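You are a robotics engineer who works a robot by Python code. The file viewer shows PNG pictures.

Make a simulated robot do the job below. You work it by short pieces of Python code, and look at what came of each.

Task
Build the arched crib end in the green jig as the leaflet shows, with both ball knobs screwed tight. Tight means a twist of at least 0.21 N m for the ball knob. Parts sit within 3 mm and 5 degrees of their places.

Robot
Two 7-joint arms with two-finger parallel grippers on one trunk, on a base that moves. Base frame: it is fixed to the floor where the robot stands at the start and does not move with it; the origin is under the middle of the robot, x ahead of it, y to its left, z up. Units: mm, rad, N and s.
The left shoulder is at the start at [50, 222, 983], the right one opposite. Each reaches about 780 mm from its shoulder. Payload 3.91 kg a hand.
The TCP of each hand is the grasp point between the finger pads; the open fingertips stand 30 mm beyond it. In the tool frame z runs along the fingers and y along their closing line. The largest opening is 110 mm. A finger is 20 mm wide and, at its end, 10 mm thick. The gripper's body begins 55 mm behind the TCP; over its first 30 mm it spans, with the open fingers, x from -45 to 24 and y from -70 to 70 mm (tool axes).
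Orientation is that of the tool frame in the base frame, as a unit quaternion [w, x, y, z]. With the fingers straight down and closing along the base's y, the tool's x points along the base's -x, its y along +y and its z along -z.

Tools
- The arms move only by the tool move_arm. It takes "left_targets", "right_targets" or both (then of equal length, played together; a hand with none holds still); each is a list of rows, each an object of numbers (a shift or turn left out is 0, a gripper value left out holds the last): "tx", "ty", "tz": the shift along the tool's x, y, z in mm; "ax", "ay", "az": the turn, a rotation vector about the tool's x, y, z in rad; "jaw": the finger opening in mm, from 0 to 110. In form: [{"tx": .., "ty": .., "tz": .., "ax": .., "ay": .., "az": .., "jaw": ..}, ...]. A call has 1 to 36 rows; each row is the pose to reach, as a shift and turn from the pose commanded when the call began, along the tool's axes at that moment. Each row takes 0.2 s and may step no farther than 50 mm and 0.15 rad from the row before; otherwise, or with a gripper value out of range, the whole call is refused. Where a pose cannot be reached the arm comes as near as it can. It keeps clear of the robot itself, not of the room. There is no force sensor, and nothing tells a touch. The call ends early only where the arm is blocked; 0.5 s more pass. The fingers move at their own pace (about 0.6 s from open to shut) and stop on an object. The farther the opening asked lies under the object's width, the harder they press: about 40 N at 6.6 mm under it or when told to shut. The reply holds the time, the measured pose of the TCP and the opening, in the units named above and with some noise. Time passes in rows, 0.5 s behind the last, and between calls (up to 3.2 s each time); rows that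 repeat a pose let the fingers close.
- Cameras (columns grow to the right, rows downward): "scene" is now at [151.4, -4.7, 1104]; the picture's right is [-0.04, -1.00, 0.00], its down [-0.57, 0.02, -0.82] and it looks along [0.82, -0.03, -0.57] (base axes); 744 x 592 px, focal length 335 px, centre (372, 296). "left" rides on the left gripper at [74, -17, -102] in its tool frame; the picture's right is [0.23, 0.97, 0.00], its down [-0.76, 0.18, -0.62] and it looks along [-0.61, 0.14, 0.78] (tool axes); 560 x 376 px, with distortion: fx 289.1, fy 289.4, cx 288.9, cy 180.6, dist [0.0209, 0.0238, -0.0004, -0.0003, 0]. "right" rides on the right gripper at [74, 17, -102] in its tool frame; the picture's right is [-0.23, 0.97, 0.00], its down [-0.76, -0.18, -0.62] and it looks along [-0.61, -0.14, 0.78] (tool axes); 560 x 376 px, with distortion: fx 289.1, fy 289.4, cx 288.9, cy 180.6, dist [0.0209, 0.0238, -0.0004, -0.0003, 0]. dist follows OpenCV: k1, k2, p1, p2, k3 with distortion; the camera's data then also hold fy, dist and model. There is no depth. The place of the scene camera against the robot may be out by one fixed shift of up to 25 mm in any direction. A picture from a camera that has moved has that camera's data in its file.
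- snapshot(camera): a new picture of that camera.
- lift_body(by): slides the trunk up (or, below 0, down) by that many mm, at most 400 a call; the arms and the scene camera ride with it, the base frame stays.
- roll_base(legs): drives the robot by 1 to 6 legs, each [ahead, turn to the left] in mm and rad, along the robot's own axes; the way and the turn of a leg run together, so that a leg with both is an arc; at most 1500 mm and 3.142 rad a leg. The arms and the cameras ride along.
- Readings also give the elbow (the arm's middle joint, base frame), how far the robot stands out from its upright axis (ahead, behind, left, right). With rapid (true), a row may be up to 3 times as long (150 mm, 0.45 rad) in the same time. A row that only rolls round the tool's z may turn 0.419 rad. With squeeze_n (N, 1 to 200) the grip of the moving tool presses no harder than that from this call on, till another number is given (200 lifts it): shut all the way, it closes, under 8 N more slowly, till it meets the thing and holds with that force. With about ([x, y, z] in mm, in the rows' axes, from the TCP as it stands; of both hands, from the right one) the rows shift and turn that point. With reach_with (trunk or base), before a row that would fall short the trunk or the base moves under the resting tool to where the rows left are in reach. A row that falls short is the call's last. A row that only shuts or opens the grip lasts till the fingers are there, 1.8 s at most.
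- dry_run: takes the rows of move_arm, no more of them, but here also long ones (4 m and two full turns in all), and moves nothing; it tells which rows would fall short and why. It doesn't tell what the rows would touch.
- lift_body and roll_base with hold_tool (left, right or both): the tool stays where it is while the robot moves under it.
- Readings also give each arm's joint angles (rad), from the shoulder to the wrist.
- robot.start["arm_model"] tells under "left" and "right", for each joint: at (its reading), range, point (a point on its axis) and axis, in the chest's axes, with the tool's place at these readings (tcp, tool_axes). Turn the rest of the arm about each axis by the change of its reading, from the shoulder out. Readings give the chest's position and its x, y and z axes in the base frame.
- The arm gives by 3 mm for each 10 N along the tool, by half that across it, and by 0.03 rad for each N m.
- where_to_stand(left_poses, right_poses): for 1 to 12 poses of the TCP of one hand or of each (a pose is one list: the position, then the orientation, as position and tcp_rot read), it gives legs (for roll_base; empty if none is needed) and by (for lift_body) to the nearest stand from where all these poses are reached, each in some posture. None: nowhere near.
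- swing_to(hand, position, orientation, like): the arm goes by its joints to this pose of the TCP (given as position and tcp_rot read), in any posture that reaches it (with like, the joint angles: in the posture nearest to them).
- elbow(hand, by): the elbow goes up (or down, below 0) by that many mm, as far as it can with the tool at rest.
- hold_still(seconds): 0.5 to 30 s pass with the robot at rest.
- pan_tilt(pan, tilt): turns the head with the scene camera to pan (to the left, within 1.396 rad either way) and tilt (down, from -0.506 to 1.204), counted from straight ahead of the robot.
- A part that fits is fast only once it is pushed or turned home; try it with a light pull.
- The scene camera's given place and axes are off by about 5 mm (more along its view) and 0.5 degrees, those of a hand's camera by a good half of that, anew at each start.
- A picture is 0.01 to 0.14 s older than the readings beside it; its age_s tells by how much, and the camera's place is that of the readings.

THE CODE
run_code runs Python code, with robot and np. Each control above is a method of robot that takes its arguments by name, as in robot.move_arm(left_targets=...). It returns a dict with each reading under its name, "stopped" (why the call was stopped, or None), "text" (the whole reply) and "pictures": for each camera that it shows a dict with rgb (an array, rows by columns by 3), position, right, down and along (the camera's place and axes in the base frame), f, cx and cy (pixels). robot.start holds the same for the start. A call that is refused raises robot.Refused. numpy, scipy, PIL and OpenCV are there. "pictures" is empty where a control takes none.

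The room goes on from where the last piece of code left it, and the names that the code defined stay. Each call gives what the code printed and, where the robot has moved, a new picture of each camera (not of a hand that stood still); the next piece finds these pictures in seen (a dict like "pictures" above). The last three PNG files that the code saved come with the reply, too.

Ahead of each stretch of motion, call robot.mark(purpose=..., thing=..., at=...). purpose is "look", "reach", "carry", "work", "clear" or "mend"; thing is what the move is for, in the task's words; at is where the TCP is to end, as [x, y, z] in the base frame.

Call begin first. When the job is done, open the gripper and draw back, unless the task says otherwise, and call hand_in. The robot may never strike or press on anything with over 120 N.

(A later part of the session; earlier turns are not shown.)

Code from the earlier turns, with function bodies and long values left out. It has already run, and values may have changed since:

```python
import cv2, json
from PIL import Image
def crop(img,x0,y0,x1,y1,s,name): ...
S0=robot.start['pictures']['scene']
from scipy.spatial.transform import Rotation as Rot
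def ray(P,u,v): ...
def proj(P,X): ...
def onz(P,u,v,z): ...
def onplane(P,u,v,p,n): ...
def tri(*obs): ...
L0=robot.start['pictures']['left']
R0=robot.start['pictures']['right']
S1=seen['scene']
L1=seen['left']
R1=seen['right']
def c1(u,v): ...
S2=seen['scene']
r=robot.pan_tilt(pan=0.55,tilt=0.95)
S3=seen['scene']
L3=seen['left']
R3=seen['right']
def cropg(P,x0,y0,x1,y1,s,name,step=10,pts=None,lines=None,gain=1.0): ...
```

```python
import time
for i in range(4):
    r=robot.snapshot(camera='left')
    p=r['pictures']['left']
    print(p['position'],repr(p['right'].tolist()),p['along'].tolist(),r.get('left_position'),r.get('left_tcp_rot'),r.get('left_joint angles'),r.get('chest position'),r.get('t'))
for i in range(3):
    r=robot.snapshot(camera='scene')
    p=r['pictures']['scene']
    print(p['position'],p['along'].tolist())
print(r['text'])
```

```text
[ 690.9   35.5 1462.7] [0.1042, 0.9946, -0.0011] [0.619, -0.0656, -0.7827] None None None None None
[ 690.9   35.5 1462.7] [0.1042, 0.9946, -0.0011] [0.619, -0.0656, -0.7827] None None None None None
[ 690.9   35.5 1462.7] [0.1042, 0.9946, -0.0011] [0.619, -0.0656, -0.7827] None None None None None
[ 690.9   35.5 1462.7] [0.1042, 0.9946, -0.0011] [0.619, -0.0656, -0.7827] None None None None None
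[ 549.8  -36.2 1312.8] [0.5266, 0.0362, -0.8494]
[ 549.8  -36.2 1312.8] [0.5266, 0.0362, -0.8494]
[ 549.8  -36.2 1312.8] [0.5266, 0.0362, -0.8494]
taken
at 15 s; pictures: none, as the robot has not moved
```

```python
from scipy.optimize import least_squares
for P,c in [(S0,'scene'),(S1,'scene'),(S2,'scene'),(S3,'scene'),(L0,'left'),(L1,'left'),(L3,'left'),(R0,'right'),(R1,'right'),(R3,'right')]: P['cam']=c
def cc(x0,y0,s): return lambda X,Y:(x0+(X+0.5)/s-0.5,y0+(Y+0.5)/s-0.5)
OBS=[]
def add(P,f,d):
    for k,v in d.items(): OBS.append((P,k,np.array(f(*v))))
add(S3,cc(50,190,4),dict(rLB=(182,60),rLF=(160,98),rRB=(1196,67),rRF=(1197,106),rRFb=(1200,166),aLB=(107,180),aLF=(81,227),aLFb=(148,283),aRB=(1191,181),aRF=(1194,228),aRFb=(1196,283),ahL=(143,203),ahR=(1142,204),p1LB=(200,436),p1LF=(154,511),p1RB=(659,480),p1RF=(627,558),p1s=(70,474),p2fl=(957,412),p2fr=(1040,417),p2nl=(835,894),p2nr=(936,902),p2s=(1029,324),s3LB=(78,641),s3LF=(42,714),s3RB=(701,629),s3RF=(690,699),s2RB=(625,773),s2RF=(609,852),s1RB=(605,923),s1RF=(587,1007),s4fl=(1128,381),s4fr=(1194,381),s4nl=(1082,968),s4nr=(1166,969),k1=(672,938),k2=(351,309),jFLb=(1261,403),lTL=(1528,157),lBL=(1452,996),lBack=(1424,516)))
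add(L3,cc(20,0,3),dict(rRF=(846,372),rRB=(849,403),rLF=(1537,257),rLB=(1526,292),aRF=(829,284),aRB=(834,318),aLF=(1579,138),aLB=(1566,181),ahR=(860,295),ahL=(1535,167),p2fr=(891,128),p2fl=(945,123),p2s=(918,205),s4fr=(808,183),s4fl=(849,176),k2=(1365,114),s5LF=(630,368),s5LB=(639,400),lTL=(542,158),scBL=(589,322),lBack=(652,114)))
add(R3,cc(200,0,4),dict(aRF=(1139,175),aRB=(1155,230),aRFb=(1092,154),ahR=(1202,169),rRF=(1180,308),rRB=(1195,357),rRFb=(1137,288),s5LF=(787,462),s5LB=(807,499),lTL=(1001,104),scBL=(720,417)))
add(S1,cc(120,105,5),dict(rLB=(250,128),rLF=(238,153),rRB=(1185,99),rRF=(1186,128),aLB=(208,209),aLF=(193,238),aLFb=(232,313),aRB=(1193,175),aRF=(1194,205),aRFb=(1195,274),ahL=(246,222),ahR=(1151,190),p1LB=(333,381),p1LF=(308,430),p1RB=(753,393),p1RF=(740,440),p1s=(216,427),p2fl=(1005,341),p2fr=(1080,340),p2nl=(957,627),p2nr=(1043,627),s4fl=(1150,333),s4fr=(1208,331),s4nl=(1166,686),s4nr=(1235,683),s3LB=(246,532),s3LF=(233,574),s3RB=(803,499),s3RF=(804,537),s2LB=(103,616),s2LF=(80,665),s2RB=(757,589),s2RF=(756,633),s1LB=(82,691),s1LF=(57,745),s1RB=(757,675),s1RF=(756,720),k1=(827,652),k2=(451,294),jFLb=(1268,350),lBack=(1420,413),lBL=(1476,692)))
add(S1,cc(400,60,5),dict(lTL=(94,75)))
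add(S0,cc(20,150,4),dict(rLB=(471,152),rLF=(455,167),rRB=(1279,130),rRF=(1280,145),aLF=(388,211),aLB=(404,194),aLFb=(417,280),aRB=(1286,167),aRF=(1287,184),aRFb=(1289,249),ahL=(440,201),ahR=(1249,175),p1LB=(479,300),p1LF=(441,331),p1RB=(876,301),p1RF=(856,333),p2fl=(1115,268),p2fr=(1183,267),p2nl=(1044,448),p2nr=(1130,448),s4fl=(1246,273),s4fr=(1298,272),s4nl=(1253,502),s4nr=(1323,498),s3LB=(357,408),s3LF=(326,441),s3RB=(911,379),s3RF=(908,405),s2LB=(177,469),s2LF=(133,507),s2RB=(850,440),s2RF=(841,471),s1LB=(124,528),s1LF=(70,568),s1RB=(838,501),s1RF=(828,538),k1=(907,468),k2=(613,247)))
add(L1,cc(110,110,5),dict(s4nr=(436,111),s4nl=(492,117),s4fr=(450,468),s4fl=(501,471),p2fr=(551,464),p2fl=(610,471),p2nr=(586,181),p2nl=(655,189),s1RF=(823,142),s1RB=(819,191),s1LF=(1340,221),s1LB=(1323,267),s2RF=(822,227),s2RB=(819,274),s2LF=(1319,291),s2LB=(1302,336),s3RF=(786,309),s3RB=(781,354),s3LF=(1211,351),s3LB=(1200,394),p1RB=(811,449),p1LB=(1127,514),p1LF=(1143,465),k1=(754,185),k2=(1038,579),lBack=(274,359),ahL=(1182,661)))
CAL={c:np.zeros(6) for c in('scene','left','right')};CAL['shift']=np.zeros(3)
def cor(P,cal=None,extra=None):
    cal=cal or CAL
    Q=dict(P);c=cal[P['cam']]
    R=np.stack([P['right'],P['down'],P['along']],1)
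    U,_,Vt=np.linalg.svd(R);R=U@Vt
    pos=np.array(P['position'])+R@c[3:6]
    if P['cam']=='scene': pos=pos+cal['shift']
    R=R@Rot.from_rotvec(c[:3]).as_matrix()
    if extra is not None:
        R=R@Rot.from_rotvec(extra[:3]).as_matrix();pos=pos+extra[3:]
    Q['position']=pos;Q['right'],Q['down'],Q['along']=R.T
    Q['cx']=P['cx']-0.5*(P['cam']=='scene');Q['cy']=P['cy']-0.5*(P['cam']=='scene')
    return Q
names=sorted({k for _,k,_ in OBS})
X0=np.array([tri(*[(P,*uv) for P,k,uv in OBS if k==n])[0] if sum(k==n for _,k,_ in OBS)>1 else [700,400,812] for n in names])
def unpack(x): return dict(scene=x[:6],left=x[6:12],right=x[12:18],shift=x[18:21])
sig=np.r_[[.006]*3,3,3,5,[.004]*3,2,2,3,[.004]*3,2,2,3,[12]*3]
def res(x):
    cal=unpack(x);X=x[21:].reshape(-1,3);C={}
    out=[]
    for P,k,uv in OBS:
        if id(P) not in C: C[id(P)]=cor(P,cal)
        out.append((proj(C[id(P)],X[names.index(k)])[0]-uv)/0.35)
    return np.r_[np.concatenate(out),x[:21]/sig,(X-X0).ravel()/500]
sol=least_squares(res,np.r_[np.zeros(21),X0.ravel()],loss='soft_l1',x_scale=np.r_[sig,np.ones(X0.size)*3])
CAL=unpack(sol.x);print(CAL);PT=dict(zip(names,sol.x[21:].reshape(-1,3)))
rr=sol.fun[:2*len(OBS)].reshape(-1,2)*0.35;print('rms',rr.std())
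for n in names: print(n,PT[n].round(1),sum(k==n for _,k,_ in OBS),np.abs([r for r,o in zip(rr,OBS) if o[1]==n]).max().round(2))
```

```text
{'scene': array([ 0.001,  0.   , -0.01 ,  0.717, -5.569, -0.085]), 'left': array([ 0.005,  0.001,  0.003,  4.82 ,  0.631, -0.894]), 'right': array([ 0.002,  0.001, -0.001, -1.64 , -0.181,  0.997]), 'shift': array([ -6.343,  -5.628, -10.261])}
rms 0.2610694823605753
aLB [929.3 532.7 835.1] 4 1.34
aLF [902.2 529.2 835. ] 4 0.52
aLFb [901.1 528.9 794.3] 3 0.48
aRB [968.1  31.9 836.9] 5 0.35
aRF [940.8  30.  835.8] 5 1.1
aRFb [940.3  29.6 796. ] 4 0.44
ahL [916.8 508.3 835.6] 5 0.39
ahR [952.1  52.7 837.2] 5 0.26
jFLb [874.2  -8.  797.2] 2 0.1
k1 [624.6 170.5 825.7] 4 0.33
k2 [871.6 395.3 825.9] 5 0.43
lBL [631.1 -96.8 800.5] 2 0.25
lBack [821.9 -82.4 798.7] 4 0.24
lTL [ 782.5  -84.9 1060.6] 4 0.22
p1LB [806.  433.5 822.2] 4 0.63
p1LF [769.6 433.4 821.9] 4 0.82
p1RB [799.8 233.7 822.9] 4 0.17
p1RF [764.8 234.1 822. ] 3 1.08
p1s [790.2 491.  808.4] 2 0.48
p2fl [843.5 119.  822.3] 5 0.22
p2fr [842.8  82.9 823.3] 5 0.76
p2nl [643.5 120.1 823.1] 4 1.05
p2nr [643.8  84.6 822.9] 4 0.26
p2s [899.1 100.1 811.3] 2 0.08
rLB [1007.4  538.8  835.2] 4 0.36
rLF [981.6 535.8 834.9] 4 0.36
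rRB [1041.3   38.2  838.1] 5 0.16
rRF [1013.9   36.4  836.7] 5 0.86
rRFb [1017.6   36.5  794.6] 2 0.47
s1LB [621.  485.4 803.4] 3 0.46
s1LF [589.  481.1 805.6] 3 0.38
s1RB [630.9 204.4 806.6] 4 0.46
s1RF [603.3 200.5 806.6] 4 0.64
s2LB [664.1 492.9 806.1] 3 0.39
s2LF [634.  490.  805.6] 3 0.37
s2RB [684.1 215.3 806.2] 4 0.33
s2RF [654.7 210.4 807.3] 4 0.37
s3LB [719.3 450.8 805.3] 4 0.71
s3LF [689.  446.3 805.7] 4 0.49
s3RB [743.2 204.3 807.1] 4 0.48
s3RF [713.8 198.9 808.2] 4 0.93
s4fl [875.1  51.7 806.2] 5 0.31
s4fr [877.   22.1 806.5] 5 0.53
s4nl [629.3  33.4 804.5] 4 0.37
s4nr [631.4   4.3 804.7] 4 0.28
s5LB [1036.8 -140.2  805.9] 2 0.13
s5LF [1008.7 -141.7  804.5] 2 0.39
scBL [ 963.3 -163.6  807.2] 2 0.05
at 15 s; pictures: none, as the robot has not moved
```

```python
cS0,cS1,cS2,cS3,cL1,cL3,cR3=[cor(P) for P in (S0,S1,S2,S3,L1,L3,R3)]
zt=794
fR=cc(200,0,4);fL=cc(20,0,3);fS=cc(50,190,4)
print('s5R',onz(cR3,*fR(361,711),805.5),onz(cR3,*fR(387,742),805.5))
print('table back',onz(cR3,*fR(292,852),zt),onz(cR3,*fR(1020,450),zt),onz(cL3,*fL(420,483),zt),onz(cL3,*fL(830,415),zt),onz(cS3,*fS(1400,85),zt),onz(cS3,*fS(1210,84),zt))
print('wall foot',onz(cS2,400,198,0),onz(cS2,300,203,0),onz(cS2,150,211,0),onz(cS2,600,190,0))
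print('leaf top',onz(cL3,*fL(0,250),1060.6),onz(cS3,700,231,1060.6),onz(cS1,650,69.5,1060.6))
# arch profile on its front face
n=np.array([np.cos(.0775),np.sin(.0775),0]);t=np.array([-n[1],n[0],0]);pc=(PT['aLF']+PT['aRF'])/2
for X,Y in [(590,132),(500,138),(400,171),(300,210),(200,227),(700,141),(800,163),(900,195),(1000,222),(610,200),(500,210),(400,245),(300,279),(700,205),(800,223),(900,250),(1000,276)]:
    p=onplane(cS3,*fS(X,Y),pc,n);print(X,Y,round((p-pc)@t,1),round(p[2],1))
cropg(L3,200,50,320,120,12,'a.png',gain=1.3)
cropg(L3,35,80,135,150,12,'b.png',gain=1.3)
cropg(S3,350,230,440,300,14,'c.png',gain=1.6)
```

```text
s5R [1030.229 -433.041  805.5  ] [1061.398 -432.298  805.5  ]
table back [1121.159 -549.477  794.   ] [1078.537  -30.576  794.   ] [1107.329 -364.394  794.   ] [1075.827   20.053  794.   ] [1083.321  -63.899  794.   ] [1075.628   37.153  794.   ]
wall foot [1097.285 -135.715    0.   ] [1063.797  327.378    0.   ] [1011.84  1007.683    0.   ] [ 1154.28  -1081.784     0.   ]
leaf top [ 800.328 -338.45  1060.6  ] [ 801.335 -348.636 1060.6  ] [ 813.894 -504.406 1060.6  ]
590 132 -5.0 895.5
500 138 34.1 891.8
400 171 86.9 871.5
300 210 145.5 845.9
200 227 197.9 834.0
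700 141 -48.7 890.5
800 163 -86.5 877.4
900 195 -124.3 857.3
1000 222 -165.1 839.5
610 200 4.5 853.3
500 210 56.4 846.4
400 245 114.4 821.8
300 279 176.2 796.2
700 205 -34.0 850.3
800 223 -74.7 838.3
900 250 -115.2 819.5
1000 276 -158.2 800.3
at 15 s; pictures: a.png, b.png, c.png
```

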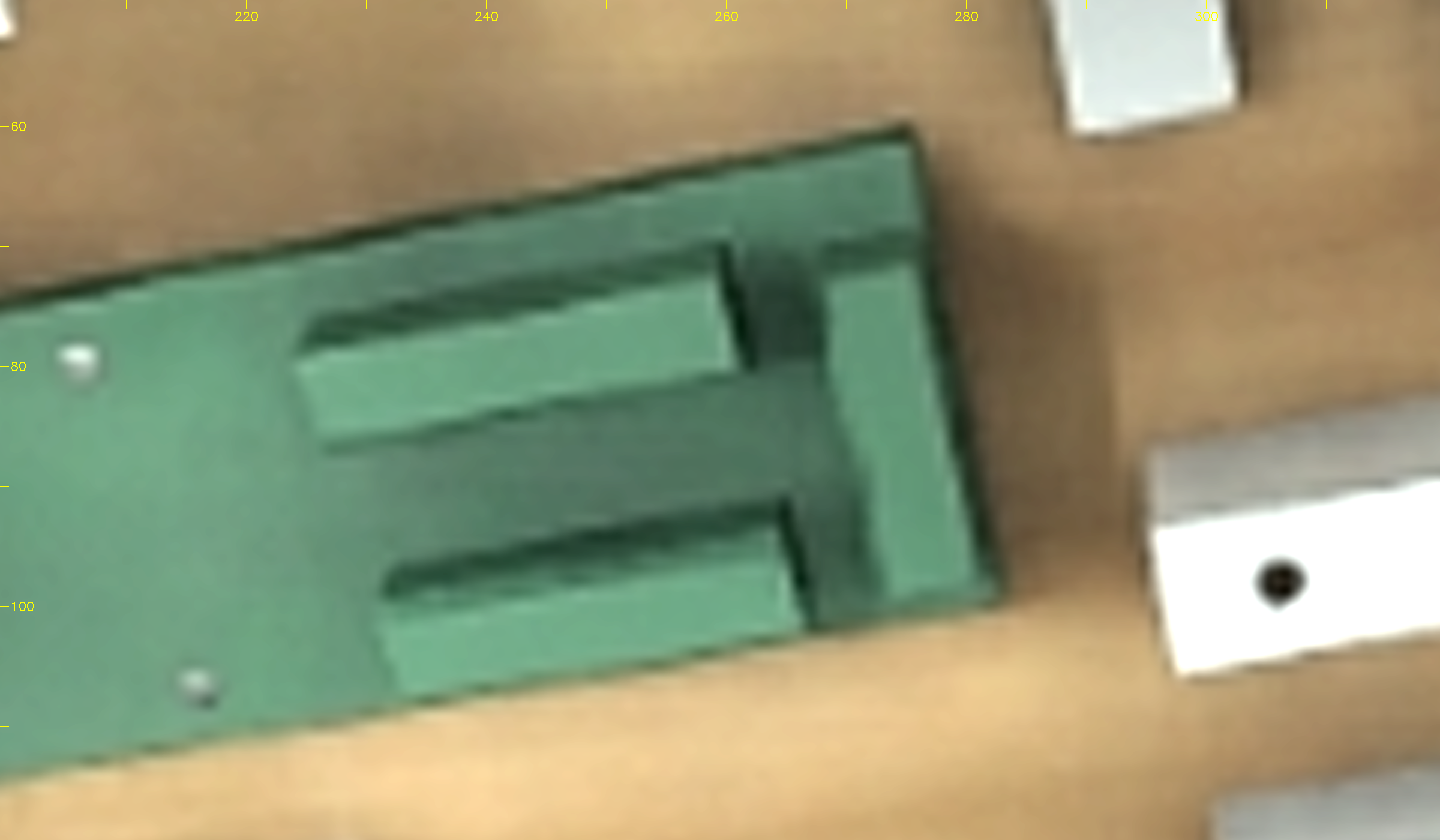

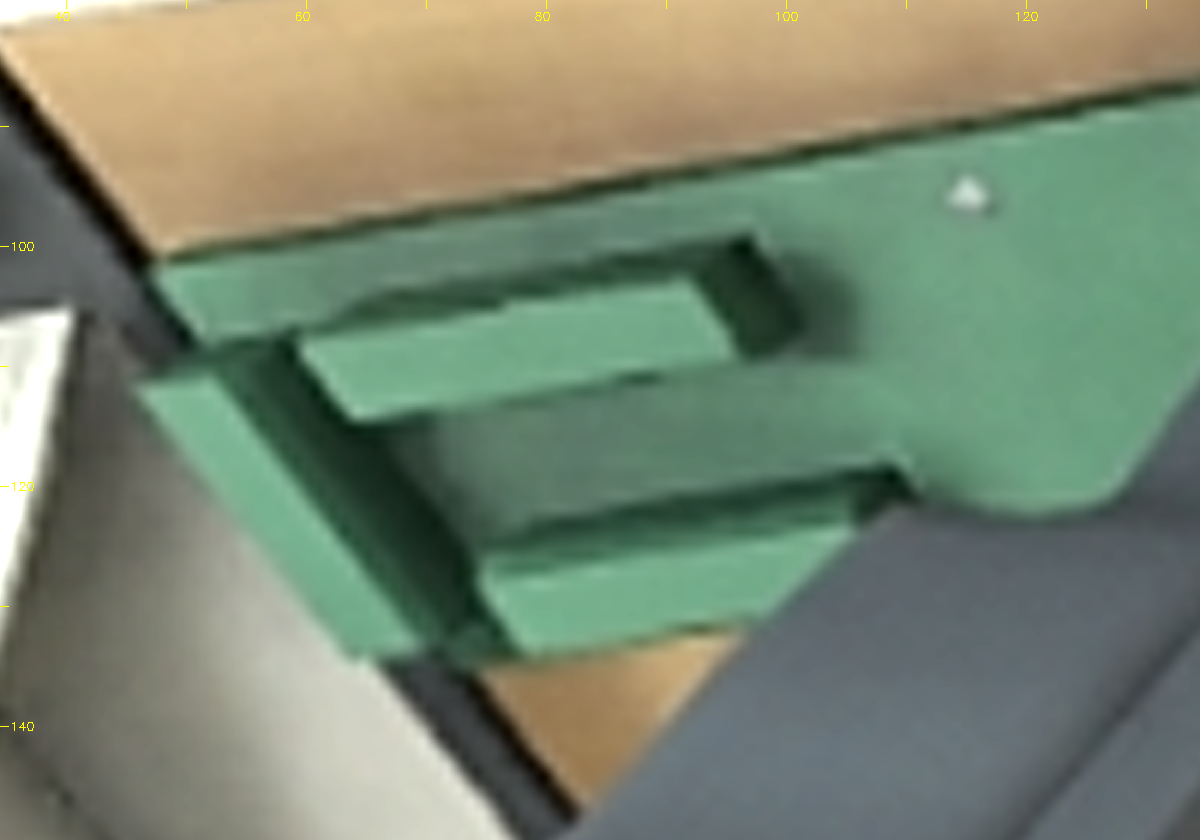

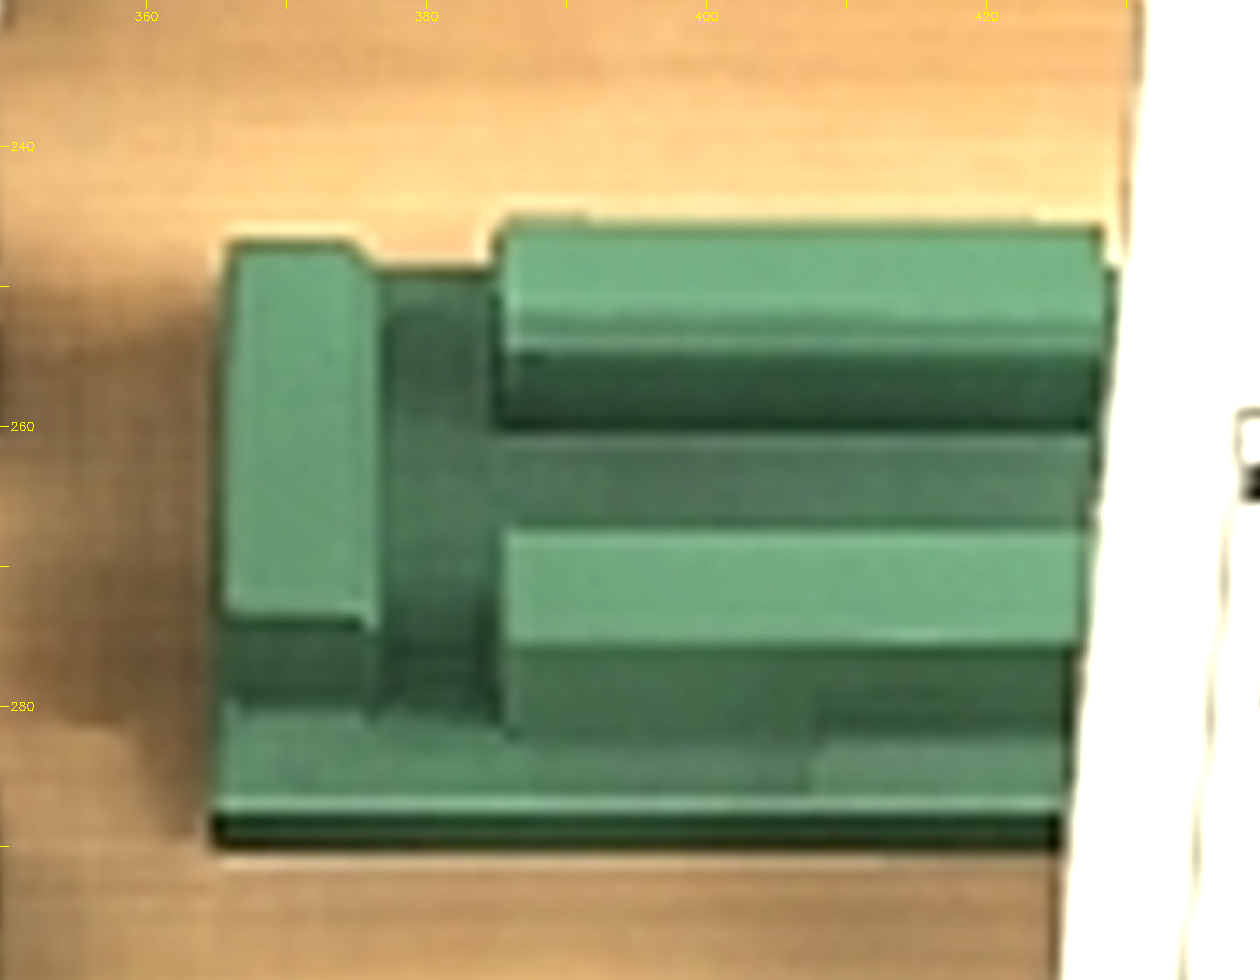

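```python
def q2R(q): return Rot.from_quat([q[1],q[2],q[3],q[0]]).as_matrix()
def R2q(R):
    q=Rot.from_matrix(R).as_quat();return [float(q[3]),float(q[0]),float(q[1]),float(q[2])]
def toolcam(hand,P):
    s=1 if hand=='left' else -1
    Q=dict(P);Q['position']=np.array([74.,-17*s,-102])
    Q['right']=np.array([0.229*s,0.973,0]);Q['along']=np.array([-0.607,0.143*s,0.782]);Q['down']=np.cross(Q['along'],Q['right'])
    return Q
TL=cor(toolcam('left',L3));TR=cor(toolcam('right',R3))
for uv in [(42,205),(495,266),(270,235),(552,350),(0,295),(0,255)]:
    print(uv,onplane(TL,*uv,[24,0,0],np.array([1,0,0.])),onplane(TL,*uv,[0,0,-55],np.array([0,0,1.])))
for uv in [(152,97),(170,101),(172,133),(390,147),(374,175),(405,149)]:
    print('tip',uv,onplane(TL,*uv,[0,0,30],np.array([0,0,1.])))
cropg(S0,370,0,744,260,4,'a.png',gain=2.2)
cropg(L3,0,80,560,376,2.7,'b.png',gain=1.6)
```

```text
(42, 205) [ 24.    -51.383 -59.037] [ 19.311 -54.963 -55.   ]
(495, 266) [ 24.     54.946 -56.731] [ 22.089  57.458 -55.   ]
(270, 235) [ 24.     -4.774 -58.172] [ 20.387  -4.241 -55.   ]
(552, 350) [ 24.     54.437 -76.311] [-16.713 107.557 -55.   ]
(0, 295) [ 24.    -45.504 -77.53 ] [-21.095 -74.747 -55.   ]
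(0, 255) [ 24.    -50.15  -70.916] [ -1.31  -68.861 -55.   ]
tip (152, 97) [  7.377 -62.699  30.   ]
tip (170, 101) [  7.316 -54.558  30.   ]
tip (172, 133) [-10.227 -53.99   30.   ]
tip (390, 147) [ 7.426 59.54  30.   ]
tip (374, 175) [-12.054  58.841  30.   ]
tip (405, 149) [ 8.052 67.931 30.   ]
at 15 s; pictures: a.png, b.png
```

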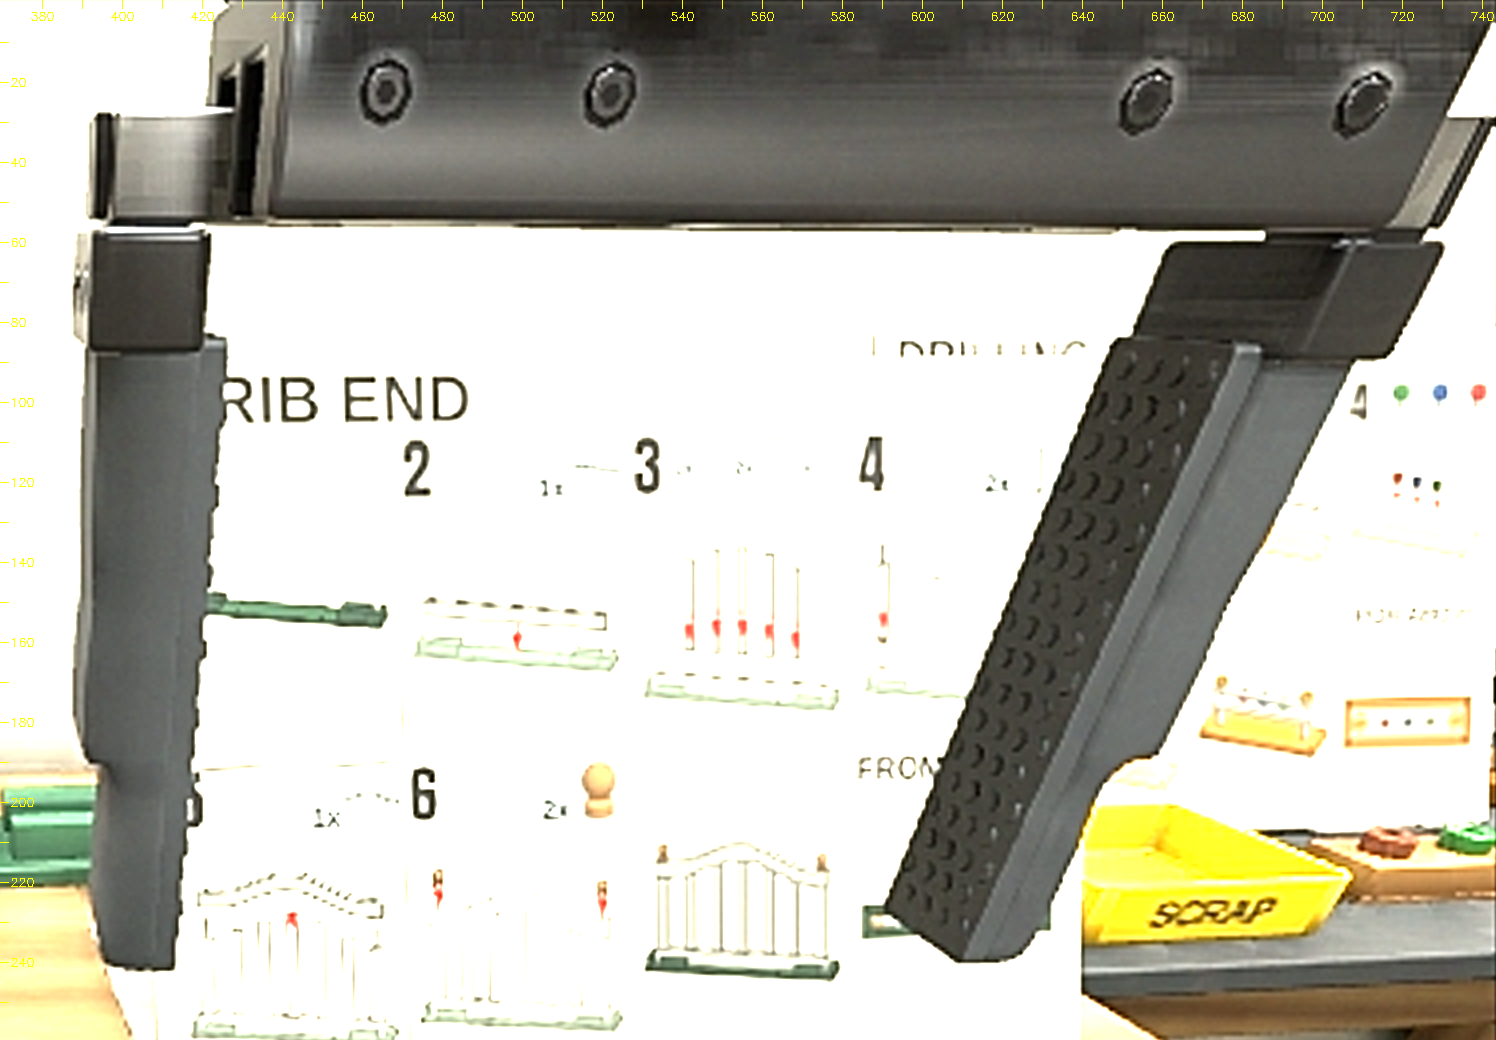

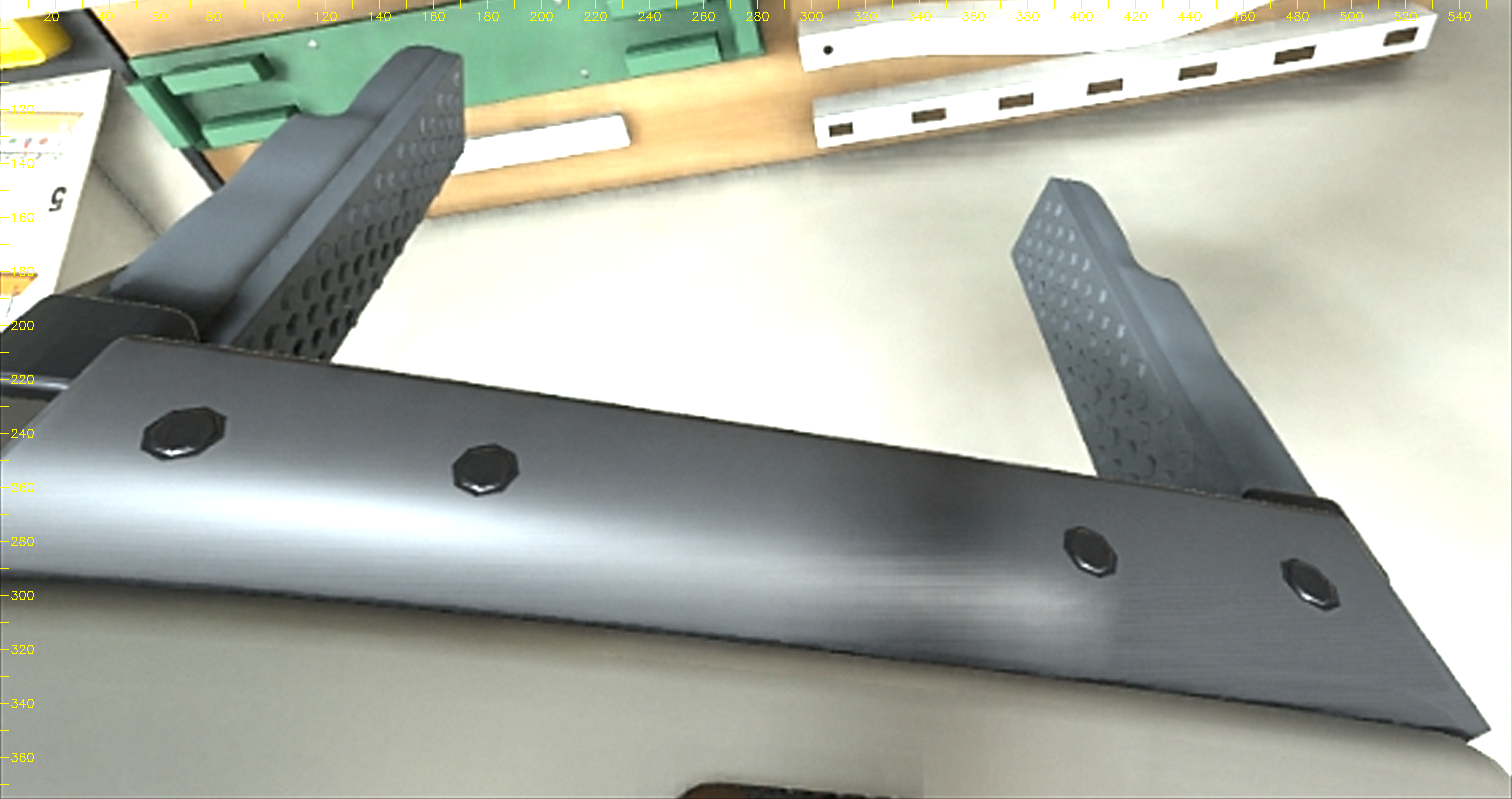

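```python
src=r'''
import numpy as np, cv2
from scipy.ndimage import map_coordinates, gaussian_filter
def Rz(a): return np.array([[np.cos(a),-np.sin(a),0],[np.sin(a),np.cos(a),0],[0,0,1.]])
def Ry(a): return Rot.from_rotvec([0,a,0]).as_matrix()
def Rx(a): return Rot.from_rotvec([a,0,0]).as_matrix()
def T(p=(0,0,0),R=None):
    M=np.eye(4);M[:3,3]=p
    if R is not None: M[:3,:3]=R
    return M
def ap(M,p): return np.asarray(p,float)@M[:3,:3].T+M[:3,3]
inv=np.linalg.inv
# a box: (M, lo, hi, flags); flags: 'e' edges used, 'o' occludes, 't' top rim only, 'n' no bottom edges
_E=[]
for ax in range(3):
    a,b=[i for i in range(3) if i!=ax]
    for sa in (0,1):
        for sb in (0,1):
            p=np.zeros(3);p[a]=sa;p[b]=sb;q=p.copy();q[ax]=1
            n1=np.zeros(3);n1[a]=2*sa-1;n2=np.zeros(3);n2[b]=2*sb-1
            _E.append((p,q,n1,n2))
_EP=np.array([e[0] for e in _E]);_EQ=np.array([e[1] for e in _E]);_N1=np.array([e[2] for e in _E]);_N2=np.array([e[3] for e in _E])
def box_edges(boxes):
    A=[];B=[];N1=[];N2=[];ID=[]
    for i,(M,lo,hi,fl) in enumerate(boxes):
        if 'e' not in fl: continue
        lo=np.array(lo,float);hi=np.array(hi,float);k=np.ones(12,bool)
        if 't' in fl: k=(_EP[:,2]==1)&(_EQ[:,2]==1)
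        if 'n' in fl: k=~((_EP[:,2]==0)&(_EQ[:,2]==0))
        if 'y' in fl: k&=(_EP[:,1]!=_EQ[:,1])
        if 'z' in fl: k&=(_EP[:,2]!=_EQ[:,2])
        A.append(ap(M,lo+_EP[k]*(hi-lo)));B.append(ap(M,lo+_EQ[k]*(hi-lo)));N1.append(_N1[k]@M[:3,:3].T);N2.append(_N2[k]@M[:3,:3].T);ID+=[i]*k.sum()
    return np.vstack(A),np.vstack(B),np.vstack(N1),np.vstack(N2),np.array(ID)
def occluded(o,X,boxes,skip=None,grow=0.0):
    oc=np.zeros(len(X),bool)
    for i,(M,lo,hi,fl) in enumerate(boxes):
        if 'o' not in fl: continue
        Mi=inv(M);a=ap(Mi,o);b=ap(Mi,X);d=b-a;d[np.abs(d)<1e-9]=1e-9
        g=grow if 'e' not in fl else -0.3
        t0=(np.array(lo)-g-a)/d;t1=(np.array(hi)+g-a)/d
        tn=np.minimum(t0,t1).max(1);tf=np.maximum(t0,t1).min(1)
        h=(tn<tf)&(tn<1-1.0/np.linalg.norm(d,axis=1))&(tf>0)
        if skip is not None: h&=skip!=i
        oc|=h
    return oc
def samples(C,boxes,sp=3.0,trim=2.0):
    A,B,N1,N2,ID=box_edges(boxes);o=C['position']
    m=(A+B)/2;v=o-m;v/=np.linalg.norm(v,axis=1)[:,None]
    vis=((N1*v).sum(1)>0.0)|((N2*v).sum(1)>0.0)
    ei=[];ts=[]
    for i in np.where(vis)[0]:
        da=(A[i]-o)@C['along'];db=(B[i]-o)@C['along']
        if max(da,db)<20: continue
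        L=np.linalg.norm(B[i]-A[i]);t=np.linspace(0,1,max(8,int(L*2)))
        X=A[i]+t[:,None]*(B[i]-A[i]);c=X-o;dep=c@C['along']
        ok=(dep>20)&(np.abs(c@C['right'])<1.25*dep)&(np.abs(c@C['down'])<1.0*dep)
        if ok.sum()<3: continue
        t=t[ok];q=proj(C,X[ok]);s=np.r_[0,np.cumsum(np.linalg.norm(np.diff(q,axis=0),axis=1))]
        if s[-1]<2*trim: continue
        ss=np.linspace(trim,s[-1]-trim,max(1,int((s[-1]-2*trim)/sp)+1)) if s[-1]>2*trim+sp else np.array([s[-1]/2])
        tt=np.interp(ss,s,t);ei+=[i]*len(tt);ts+=list(tt)
    ei=np.array(ei,int);ts=np.array(ts)
    if len(ei)==0: return ei,ts,np.zeros((0,2)),np.zeros((0,2)),ei
    X=A[ei]+ts[:,None]*(B[ei]-A[ei]);q=proj(C,X);q2=proj(C,X+(B[ei]-A[ei])*1e-4)
    d=q2-q;d/=np.linalg.norm(d,axis=1)[:,None];n=np.stack([-d[:,1],d[:,0]],1)
    H,W=C['rgb'].shape[:2]
    ok=(q[:,0]>3)&(q[:,0]<W-4)&(q[:,1]>3)&(q[:,1]<H-4)&~occluded(o,X,boxes,ID[ei],2.0)
    if C.get('mask') is not None:
        ok&=~C['mask'][np.clip(q[:,1].round().astype(int),0,H-1),np.clip(q[:,0].round().astype(int),0,W-1)]
    return ei[ok],ts[ok],q[ok],n[ok],ID[ei[ok]]
def measure(C,boxes,rad=2.0,thr=6.0,sep=2.2):
    ei,ts,q,n,ID=samples(C,boxes)
    if len(ei)==0: return None
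    e2,t2,q2,n2,_=samples(C,boxes,sp=1.0,trim=0.2)
    from scipy.spatial import cKDTree
    kd=cKDTree(q2);near=np.full(len(q),99.)
    for i,l in enumerate(kd.query_ball_point(q,2*rad+3)):
        l=[j for j in l if e2[j]!=ei[i] and abs(n2[j]@n[i])>0.8]
        if l:
            dd=np.linalg.norm(q2[l]-q[i],axis=1);dd=dd[dd>0.6]
            if len(dd): near[i]=dd.min()
    img=C['rgb'].astype(float);s=np.arange(-rad-1,rad+1.01,0.25);d=np.stack([n[:,1],-n[:,0]],1)
    prof=0
    for w in(-1,0,1):
        xy=q[:,None,:]+s[None,:,None]*n[:,None,:]+w*d[:,None,:]
        prof=prof+np.stack([map_coordinates(img[...,c],[xy[...,1],xy[...,0]],order=1,mode='nearest') for c in range(3)],-1)/3
    g=prof[:,6:]-prof[:,:-6];sg=s[3:-3];G=np.sqrt((g**2).mean(-1))/1.5
    lim=np.minimum(rad,np.maximum(near/2,1.0))
    Gm=np.where(np.abs(sg)[None]<=lim[:,None]+0.26,G,-1);k=Gm.argmax(1);I=np.arange(len(k))
    ok=(k>0)&(k<len(sg)-1);k=np.clip(k,1,len(sg)-2)
    ok&=(Gm[I,k-1]>0)&(Gm[I,k+1]>0)&(G[I,k]>thr)&(near>sep)
    a,b,c=G[I,k-1],G[I,k],G[I,k+1];off=sg[k]+0.25*0.5*(a-c)/np.minimum(a-2*b+c,-1e-6)
    sign=np.sign(g[I,k].mean(-1));w=np.clip(b/25,0.3,1)
    return dict(ei=ei[ok],ts=ts[ok],q=(q+off[:,None]*n)[ok],n=n[ok],sign=sign[ok],w=w[ok],ID=ID[ok],off=off[ok])
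def edge_res(C,E,m,bias=0.0):
    A,B=E[0],E[1];X=A[m['ei']]+m['ts'][:,None]*(B[m['ei']]-A[m['ei']])
    return (((proj(C,X)-m['q'])*m['n']).sum(1)-bias*m['sign'])
def show(C,boxes,x0,y0,x1,y1,s,name,gain=1.0,sp=2.0):
    cropg(C,x0,y0,x1,y1,s,name,gain=gain)
    c=np.array(Image.open(name));ei,ts,q,n,ID=samples(C,boxes,sp=sp,trim=0.1)
    for u,v in q:
        cv2.circle(c,(int(((u+.5-x0)*s-.5)*16),int(((v+.5-y0)*s-.5)*16)),16,(255,0,0),-1,cv2.LINE_AA,4)
    Image.fromarray(c).save(name)
'''
exec(src)
# parameters (value, prior sigma)
def mid(*n): return np.mean([PT[k] for k in n],0)
def yawof(a,b): d=a-b;return np.arctan2(d[1],d[0])-np.pi/2
W={}
def setp(name,c,yaw): W[name+'x']=c[0];W[name+'y']=c[1];W[name+'a']=yaw
W['zt']=794.5
setp('rail',mid('rLB','rLF','rRB','rRF'),yawof(mid('rLB','rLF'),mid('rRB','rRF')))
setp('arch',mid('aLB','aLF','aRB','aRF'),yawof(mid('aLB','aLF'),mid('aRB','aRF')))
for s in '123':
    setp('s'+s,mid(*['s'+s+k for k in('LB','LF','RB','RF')]),yawof(mid('s'+s+'LB','s'+s+'LF'),mid('s'+s+'RB','s'+s+'RF')))
setp('s4',mid('s4fl','s4fr','s4nl','s4nr'),yawof(mid('s4fl','s4fr'),mid('s4nl','s4nr')))
a5=mid('s5LB','s5LF');b5=np.array([1046,-432.7,805]);setp('s5',(a5+b5)/2,yawof(a5,b5))
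setp('p1',mid('p1LB','p1LF','p1RB','p1RF'),yawof(mid('p1LB','p1LF'),mid('p1RB','p1RF')))
setp('p2',mid('p2fl','p2fr','p2nl','p2nr'),yawof(mid('p2fl','p2fr'),mid('p2nl','p2nr')))
W.update(s1L=280,s2L=280,s3L=247,s4L=247,s5L=292,sw=30,st=12,pL=200,pw=36,pt=28,rL=500,rw=26,rh=42,ah=42,mp=72,mw=14,ml=32,mpy=228,mpl=26,mpw=14)
fa=cc(200,50,12);fb=cc(35,80,12)
for nm,f,l,z in [('LFblk',fa,[(297,358),(719,276),(741,371),(322,449)],828),('LBblk',fa,[(378,608),(778,531),(806,630),(404,697)],828),('Lend',fa,[(825,287),(915,265),(983,575),(888,597)],828),('base',fa,[(910,142),(998,600)],804.5),('RF',fb,[(297,340),(691,281),(740,357),(349,421),(479,573),(523,656)],828),('Rend',fb,[(137,384),(213,372),(347,657),(428,648)],828),('baseR',fb,[(153,272)],804.5)]:
    print(nm,[onz(cL3,*f(*p),z)[:2].round(1).tolist() for p in l])
fc=cc(350,230,14)
print(tri((cS3,*fc(224,612)),(cL3,*fa(915,265))),tri((cS3,*fc(505,645)),(cL3,*fa(719,276))),tri((cS3,*fc(505,222)),(cL3,*fa(806,630))),tri((cS3,*fc(212,812)),(cL3,*fa(910,142))))
for uv in [(874,384),(972,368),(1069,351),(1168,335),(1271,318),(1378,300),(1496,279)]:
    p=onz(cL3,*fL(*uv),836.5);print(ap(inv(T([W['railx'],W['raily'],0],Rz(W['raila']))),p))
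```

```text
LFblk [[894.4, -122.4], [888.0, -43.5], [905.1, -42.4], [911.3, -121.9]]
LBblk [[942.3, -118.7], [935.4, -40.5], [955.2, -38.2], [960.5, -117.9]]
Lend [[891.9, -24.8], [889.8, -8.2], [948.0, -3.1], [950.4, -21.7]]
base [[875.4, -8.0], [962.9, -2.4]]
RF [[922.8, -511.3], [918.0, -433.1], [933.3, -432.1], [939.3, -511.7], [972.4, -506.2], [990.9, -508.3]]
Rend [[928.8, -545.6], [927.6, -530.4], [987.9, -542.4], [987.4, -525.6]]
baseR [[915.9, -549.7]]
(array([889.474,  -8.11 , 828.842]), [0.0, 0.0]) (array([887.93 , -43.398, 827.983]), [0.1, 0.1]) (array([955.151, -38.844, 828.827]), [0.8, 0.8]) (array([875.132,  -7.738, 805.198]), [0.2, 0.2])
[   0.846 -228.776  836.5  ]
[   0.369 -150.433  836.5  ]
[ -0.987 -75.027 836.5  ]
[ -1.054  -0.402 836.5  ]
[ -1.237  74.571 836.5  ]
[ -1.461 149.243 836.5  ]
[ -2.287 227.152 836.5  ]
at 15 s; pictures: none, as the robot has not moved
```

```python
W.update(jx=940,jy=-274.5,ja=0.073,jt=10,jh=24,jg=14.5,jo=33.5,jb0=155,jb1=235,je0=251.5,je1=271,jew=30,jhw=45,mp=75)
def Tw(w,n,z=None): return T([w[n+'x'],w[n+'y'],w['zt'] if z is None else z],Rz(w[n+'a']))
def archz(s):
    s=np.abs(s);return np.where(s<200,30*(1+np.cos(np.pi*s/200)),0)
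def jig_boxes(w):
    M=Tw(w,'j');t=w['jt'];h=t+w['jh'];B=[(M,[-w['jhw'],-w['je1'],0],[w['jhw'],w['je1'],t],'eo')]
    for sy in(-1,1):
        y=sorted([sy*w['jb0'],sy*w['jb1']])
        B.append((M,[w['jg'],y[0],t],[w['jo'],y[1],h],'eo'));B.append((M,[-w['jo'],y[0],t],[-w['jg'],y[1],h],'eo'))
        y=sorted([sy*w['je0'],sy*w['je1']]);B.append((M,[-w['jew'],y[0],t],[w['jew'],y[1],h],'eo'))
    return B
def rail_boxes(w,M,fl='eo'):
    B=[(M,[-w['rw']/2,-w['rL']/2,0],[w['rw']/2,w['rL']/2,w['rh']],fl)]
    for k in range(-2,3): B.append((M,[-w['mw']/2,k*w['mp']-w['ml']/2,w['rh']-1],[w['mw']/2,k*w['mp']+w['ml']/2,w['rh']],'et'))
    for k in(-1,1): B.append((M,[-w['mpw']/2,k*w['mpy']-w['mpl']/2,w['rh']-1],[w['mpw']/2,k*w['mpy']+w['mpl']/2,w['rh']],'et'))
    return B
def arch_occ(w,M):
    B=[]
    for y in np.arange(-250,250,20.):
        z=archz(np.array([y,y+20]));B.append((M,[-13,y,z.min()],[13,y+20,z.max()+42],'o'))
    return B
def leaf_boxes():
    a=0.0665;M=T(PT['lBL'],Rz(a));d=ap(inv(M),PT['lTL']);ang=np.arctan2(d[0],d[2])
    return [(M@T(R=Ry(ang)),[0,-424,0],[3,1,np.hypot(d[0],d[2])],'o'),(M,[0,-424,-6],[192,1,0],'o')]
def lying(w,n):
    if n[0]=='s': return [(Tw(w,n),[-w['sw']/2,-w[n+'L']/2,0],[w['sw']/2,w[n+'L']/2,w['st']],'eon')]
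    M=Tw(w,n);return [(M,[-w['pw']/2,-w['pL']/2,0],[w['pw']/2,w['pL']/2,w['pt']],'eon'),(M,[-13,-w['pL']/2-22,7],[13,-w['pL']/2,21],'o'),(M,[-3,w['pL']/2,11],[3,w['pL']/2+57,17],'o')]
def knob_occ(n): p=PT[n];return [(T([p[0],p[1],794]),[-17,-17,0],[17,17,49],'o')]
def world0(w):
    B=jig_boxes(w)+rail_boxes(w,Tw(w,'rail'),'eon')+arch_occ(w,Tw(w,'arch'))+leaf_boxes()+knob_occ('k1')+knob_occ('k2')
    for n in('s1','s2','s3','s4','s5','p1','p2'): B+=lying(w,n)
    return B
def nomtool(P):
    # tool pose implied by the reported camera pose
    N=MOUNT[P['cam']];R=np.stack([P['right'],P['down'],P['along']],1);U,_,Vt=np.linalg.svd(R)
    return T(P['position'],U@Vt)@inv(N)
def hand_occ(M,jaw):
    B=[(M,[-45,-57,-88],[25,57,-54],'o')]
    for s in(-1,1):
        y=sorted([s*jaw/2,s*(jaw/2+11)]);B.append((M,[-11,y[0],0],[11,y[1],31],'o'))
        y=sorted([s*jaw/2,s*(jaw/2+17)]);B.append((M,[-13,y[0],-55],[13,y[1],12],'o'))
    return B
READ={'left':[(L0,[301.3,162,1112.5],[0,-.001,1,-.001]),(L1,[300.6,164.2,1361.2],[0,-.001,1,-.001]),(L3,[765.3,26.6,1360.8],[-.001,.166,.986,-.001])],'right':[(R0,[325.2,-99.9,1042.4],[-.001,.001,1,.001]),(R1,[325.8,-99.9,1294.6],[-.001,.001,1,.001]),(R3,[702.6,-230,1293.6],[0,.167,.986,.001])]}
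MOUNT={}
for h,l in READ.items():
    Ms=[inv(T(p,q2R(q)))@T(P['position'],np.stack([P['right'],P['down'],P['along']],1)) for P,p,q in l]
    for M in Ms: print(h,M[:3,3],M[:3,0],M[:3,2])
    MOUNT[h]=T(np.mean([M[:3,3] for M in Ms],0),Rot.from_matrix([M[:3,:3] for M in Ms]).mean().as_matrix())
am=robot.start['arm_model']
print(np.array(am['left']['tcp'])+[0,0,983],np.array(am['right']['tcp'])+[0,0,983])
```

```text
left [  74.132  -16.252 -100.268] [ 0.228  0.974 -0.001] [-0.607  0.144  0.781]
left [  73.034  -17.156 -100.866] [0.227 0.974 0.   ] [-0.607  0.141  0.782]
left [  73.38   -16.186 -101.743] [ 0.227  0.974 -0.001] [-0.608  0.142  0.781]
right [  72.645   17.166 -105.521] [-0.225  0.974 -0.002] [-0.61 -0.14  0.78]
right [  74.343   17.859 -103.416] [-0.225  0.974 -0.001] [-0.608 -0.14   0.781]
right [  72.414   17.643 -103.941] [-0.226  0.974  0.   ] [-0.608 -0.141  0.781]
[ 300.1  163.3 1111.2] [ 326.4  -99.9 1043.6]
at 15 s; pictures: none, as the robot has not moved
```

```python
def tile(items,name,cols=2):
    ims=[]
    for it in items:
        it();ims.append(np.array(Image.open('_t.png')))
    H=max(i.shape[0] for i in ims);Wd=max(i.shape[1] for i in ims);rows=(len(ims)+cols-1)//cols
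    o=np.zeros((rows*H,cols*Wd,3),np.uint8)
    for k,i in enumerate(ims): o[k//cols*H:k//cols*H+i.shape[0],k%cols*Wd:k%cols*Wd+i.shape[1]]=i
    Image.fromarray(o).save(name)
    import os;os.remove('_t.png')
tile([lambda:cropg(L1,130,85,190,145,10,'_t.png',gain=1.8),lambda:cropg(L3,360,135,420,195,10,'_t.png',gain=1.3),lambda:cropg(R0,160,135,220,195,10,'_t.png',gain=1.5),lambda:cropg(R3,390,85,450,145,10,'_t.png',gain=1.3)],'a.png')
```

```text
at 15 s; pictures: a.png
```

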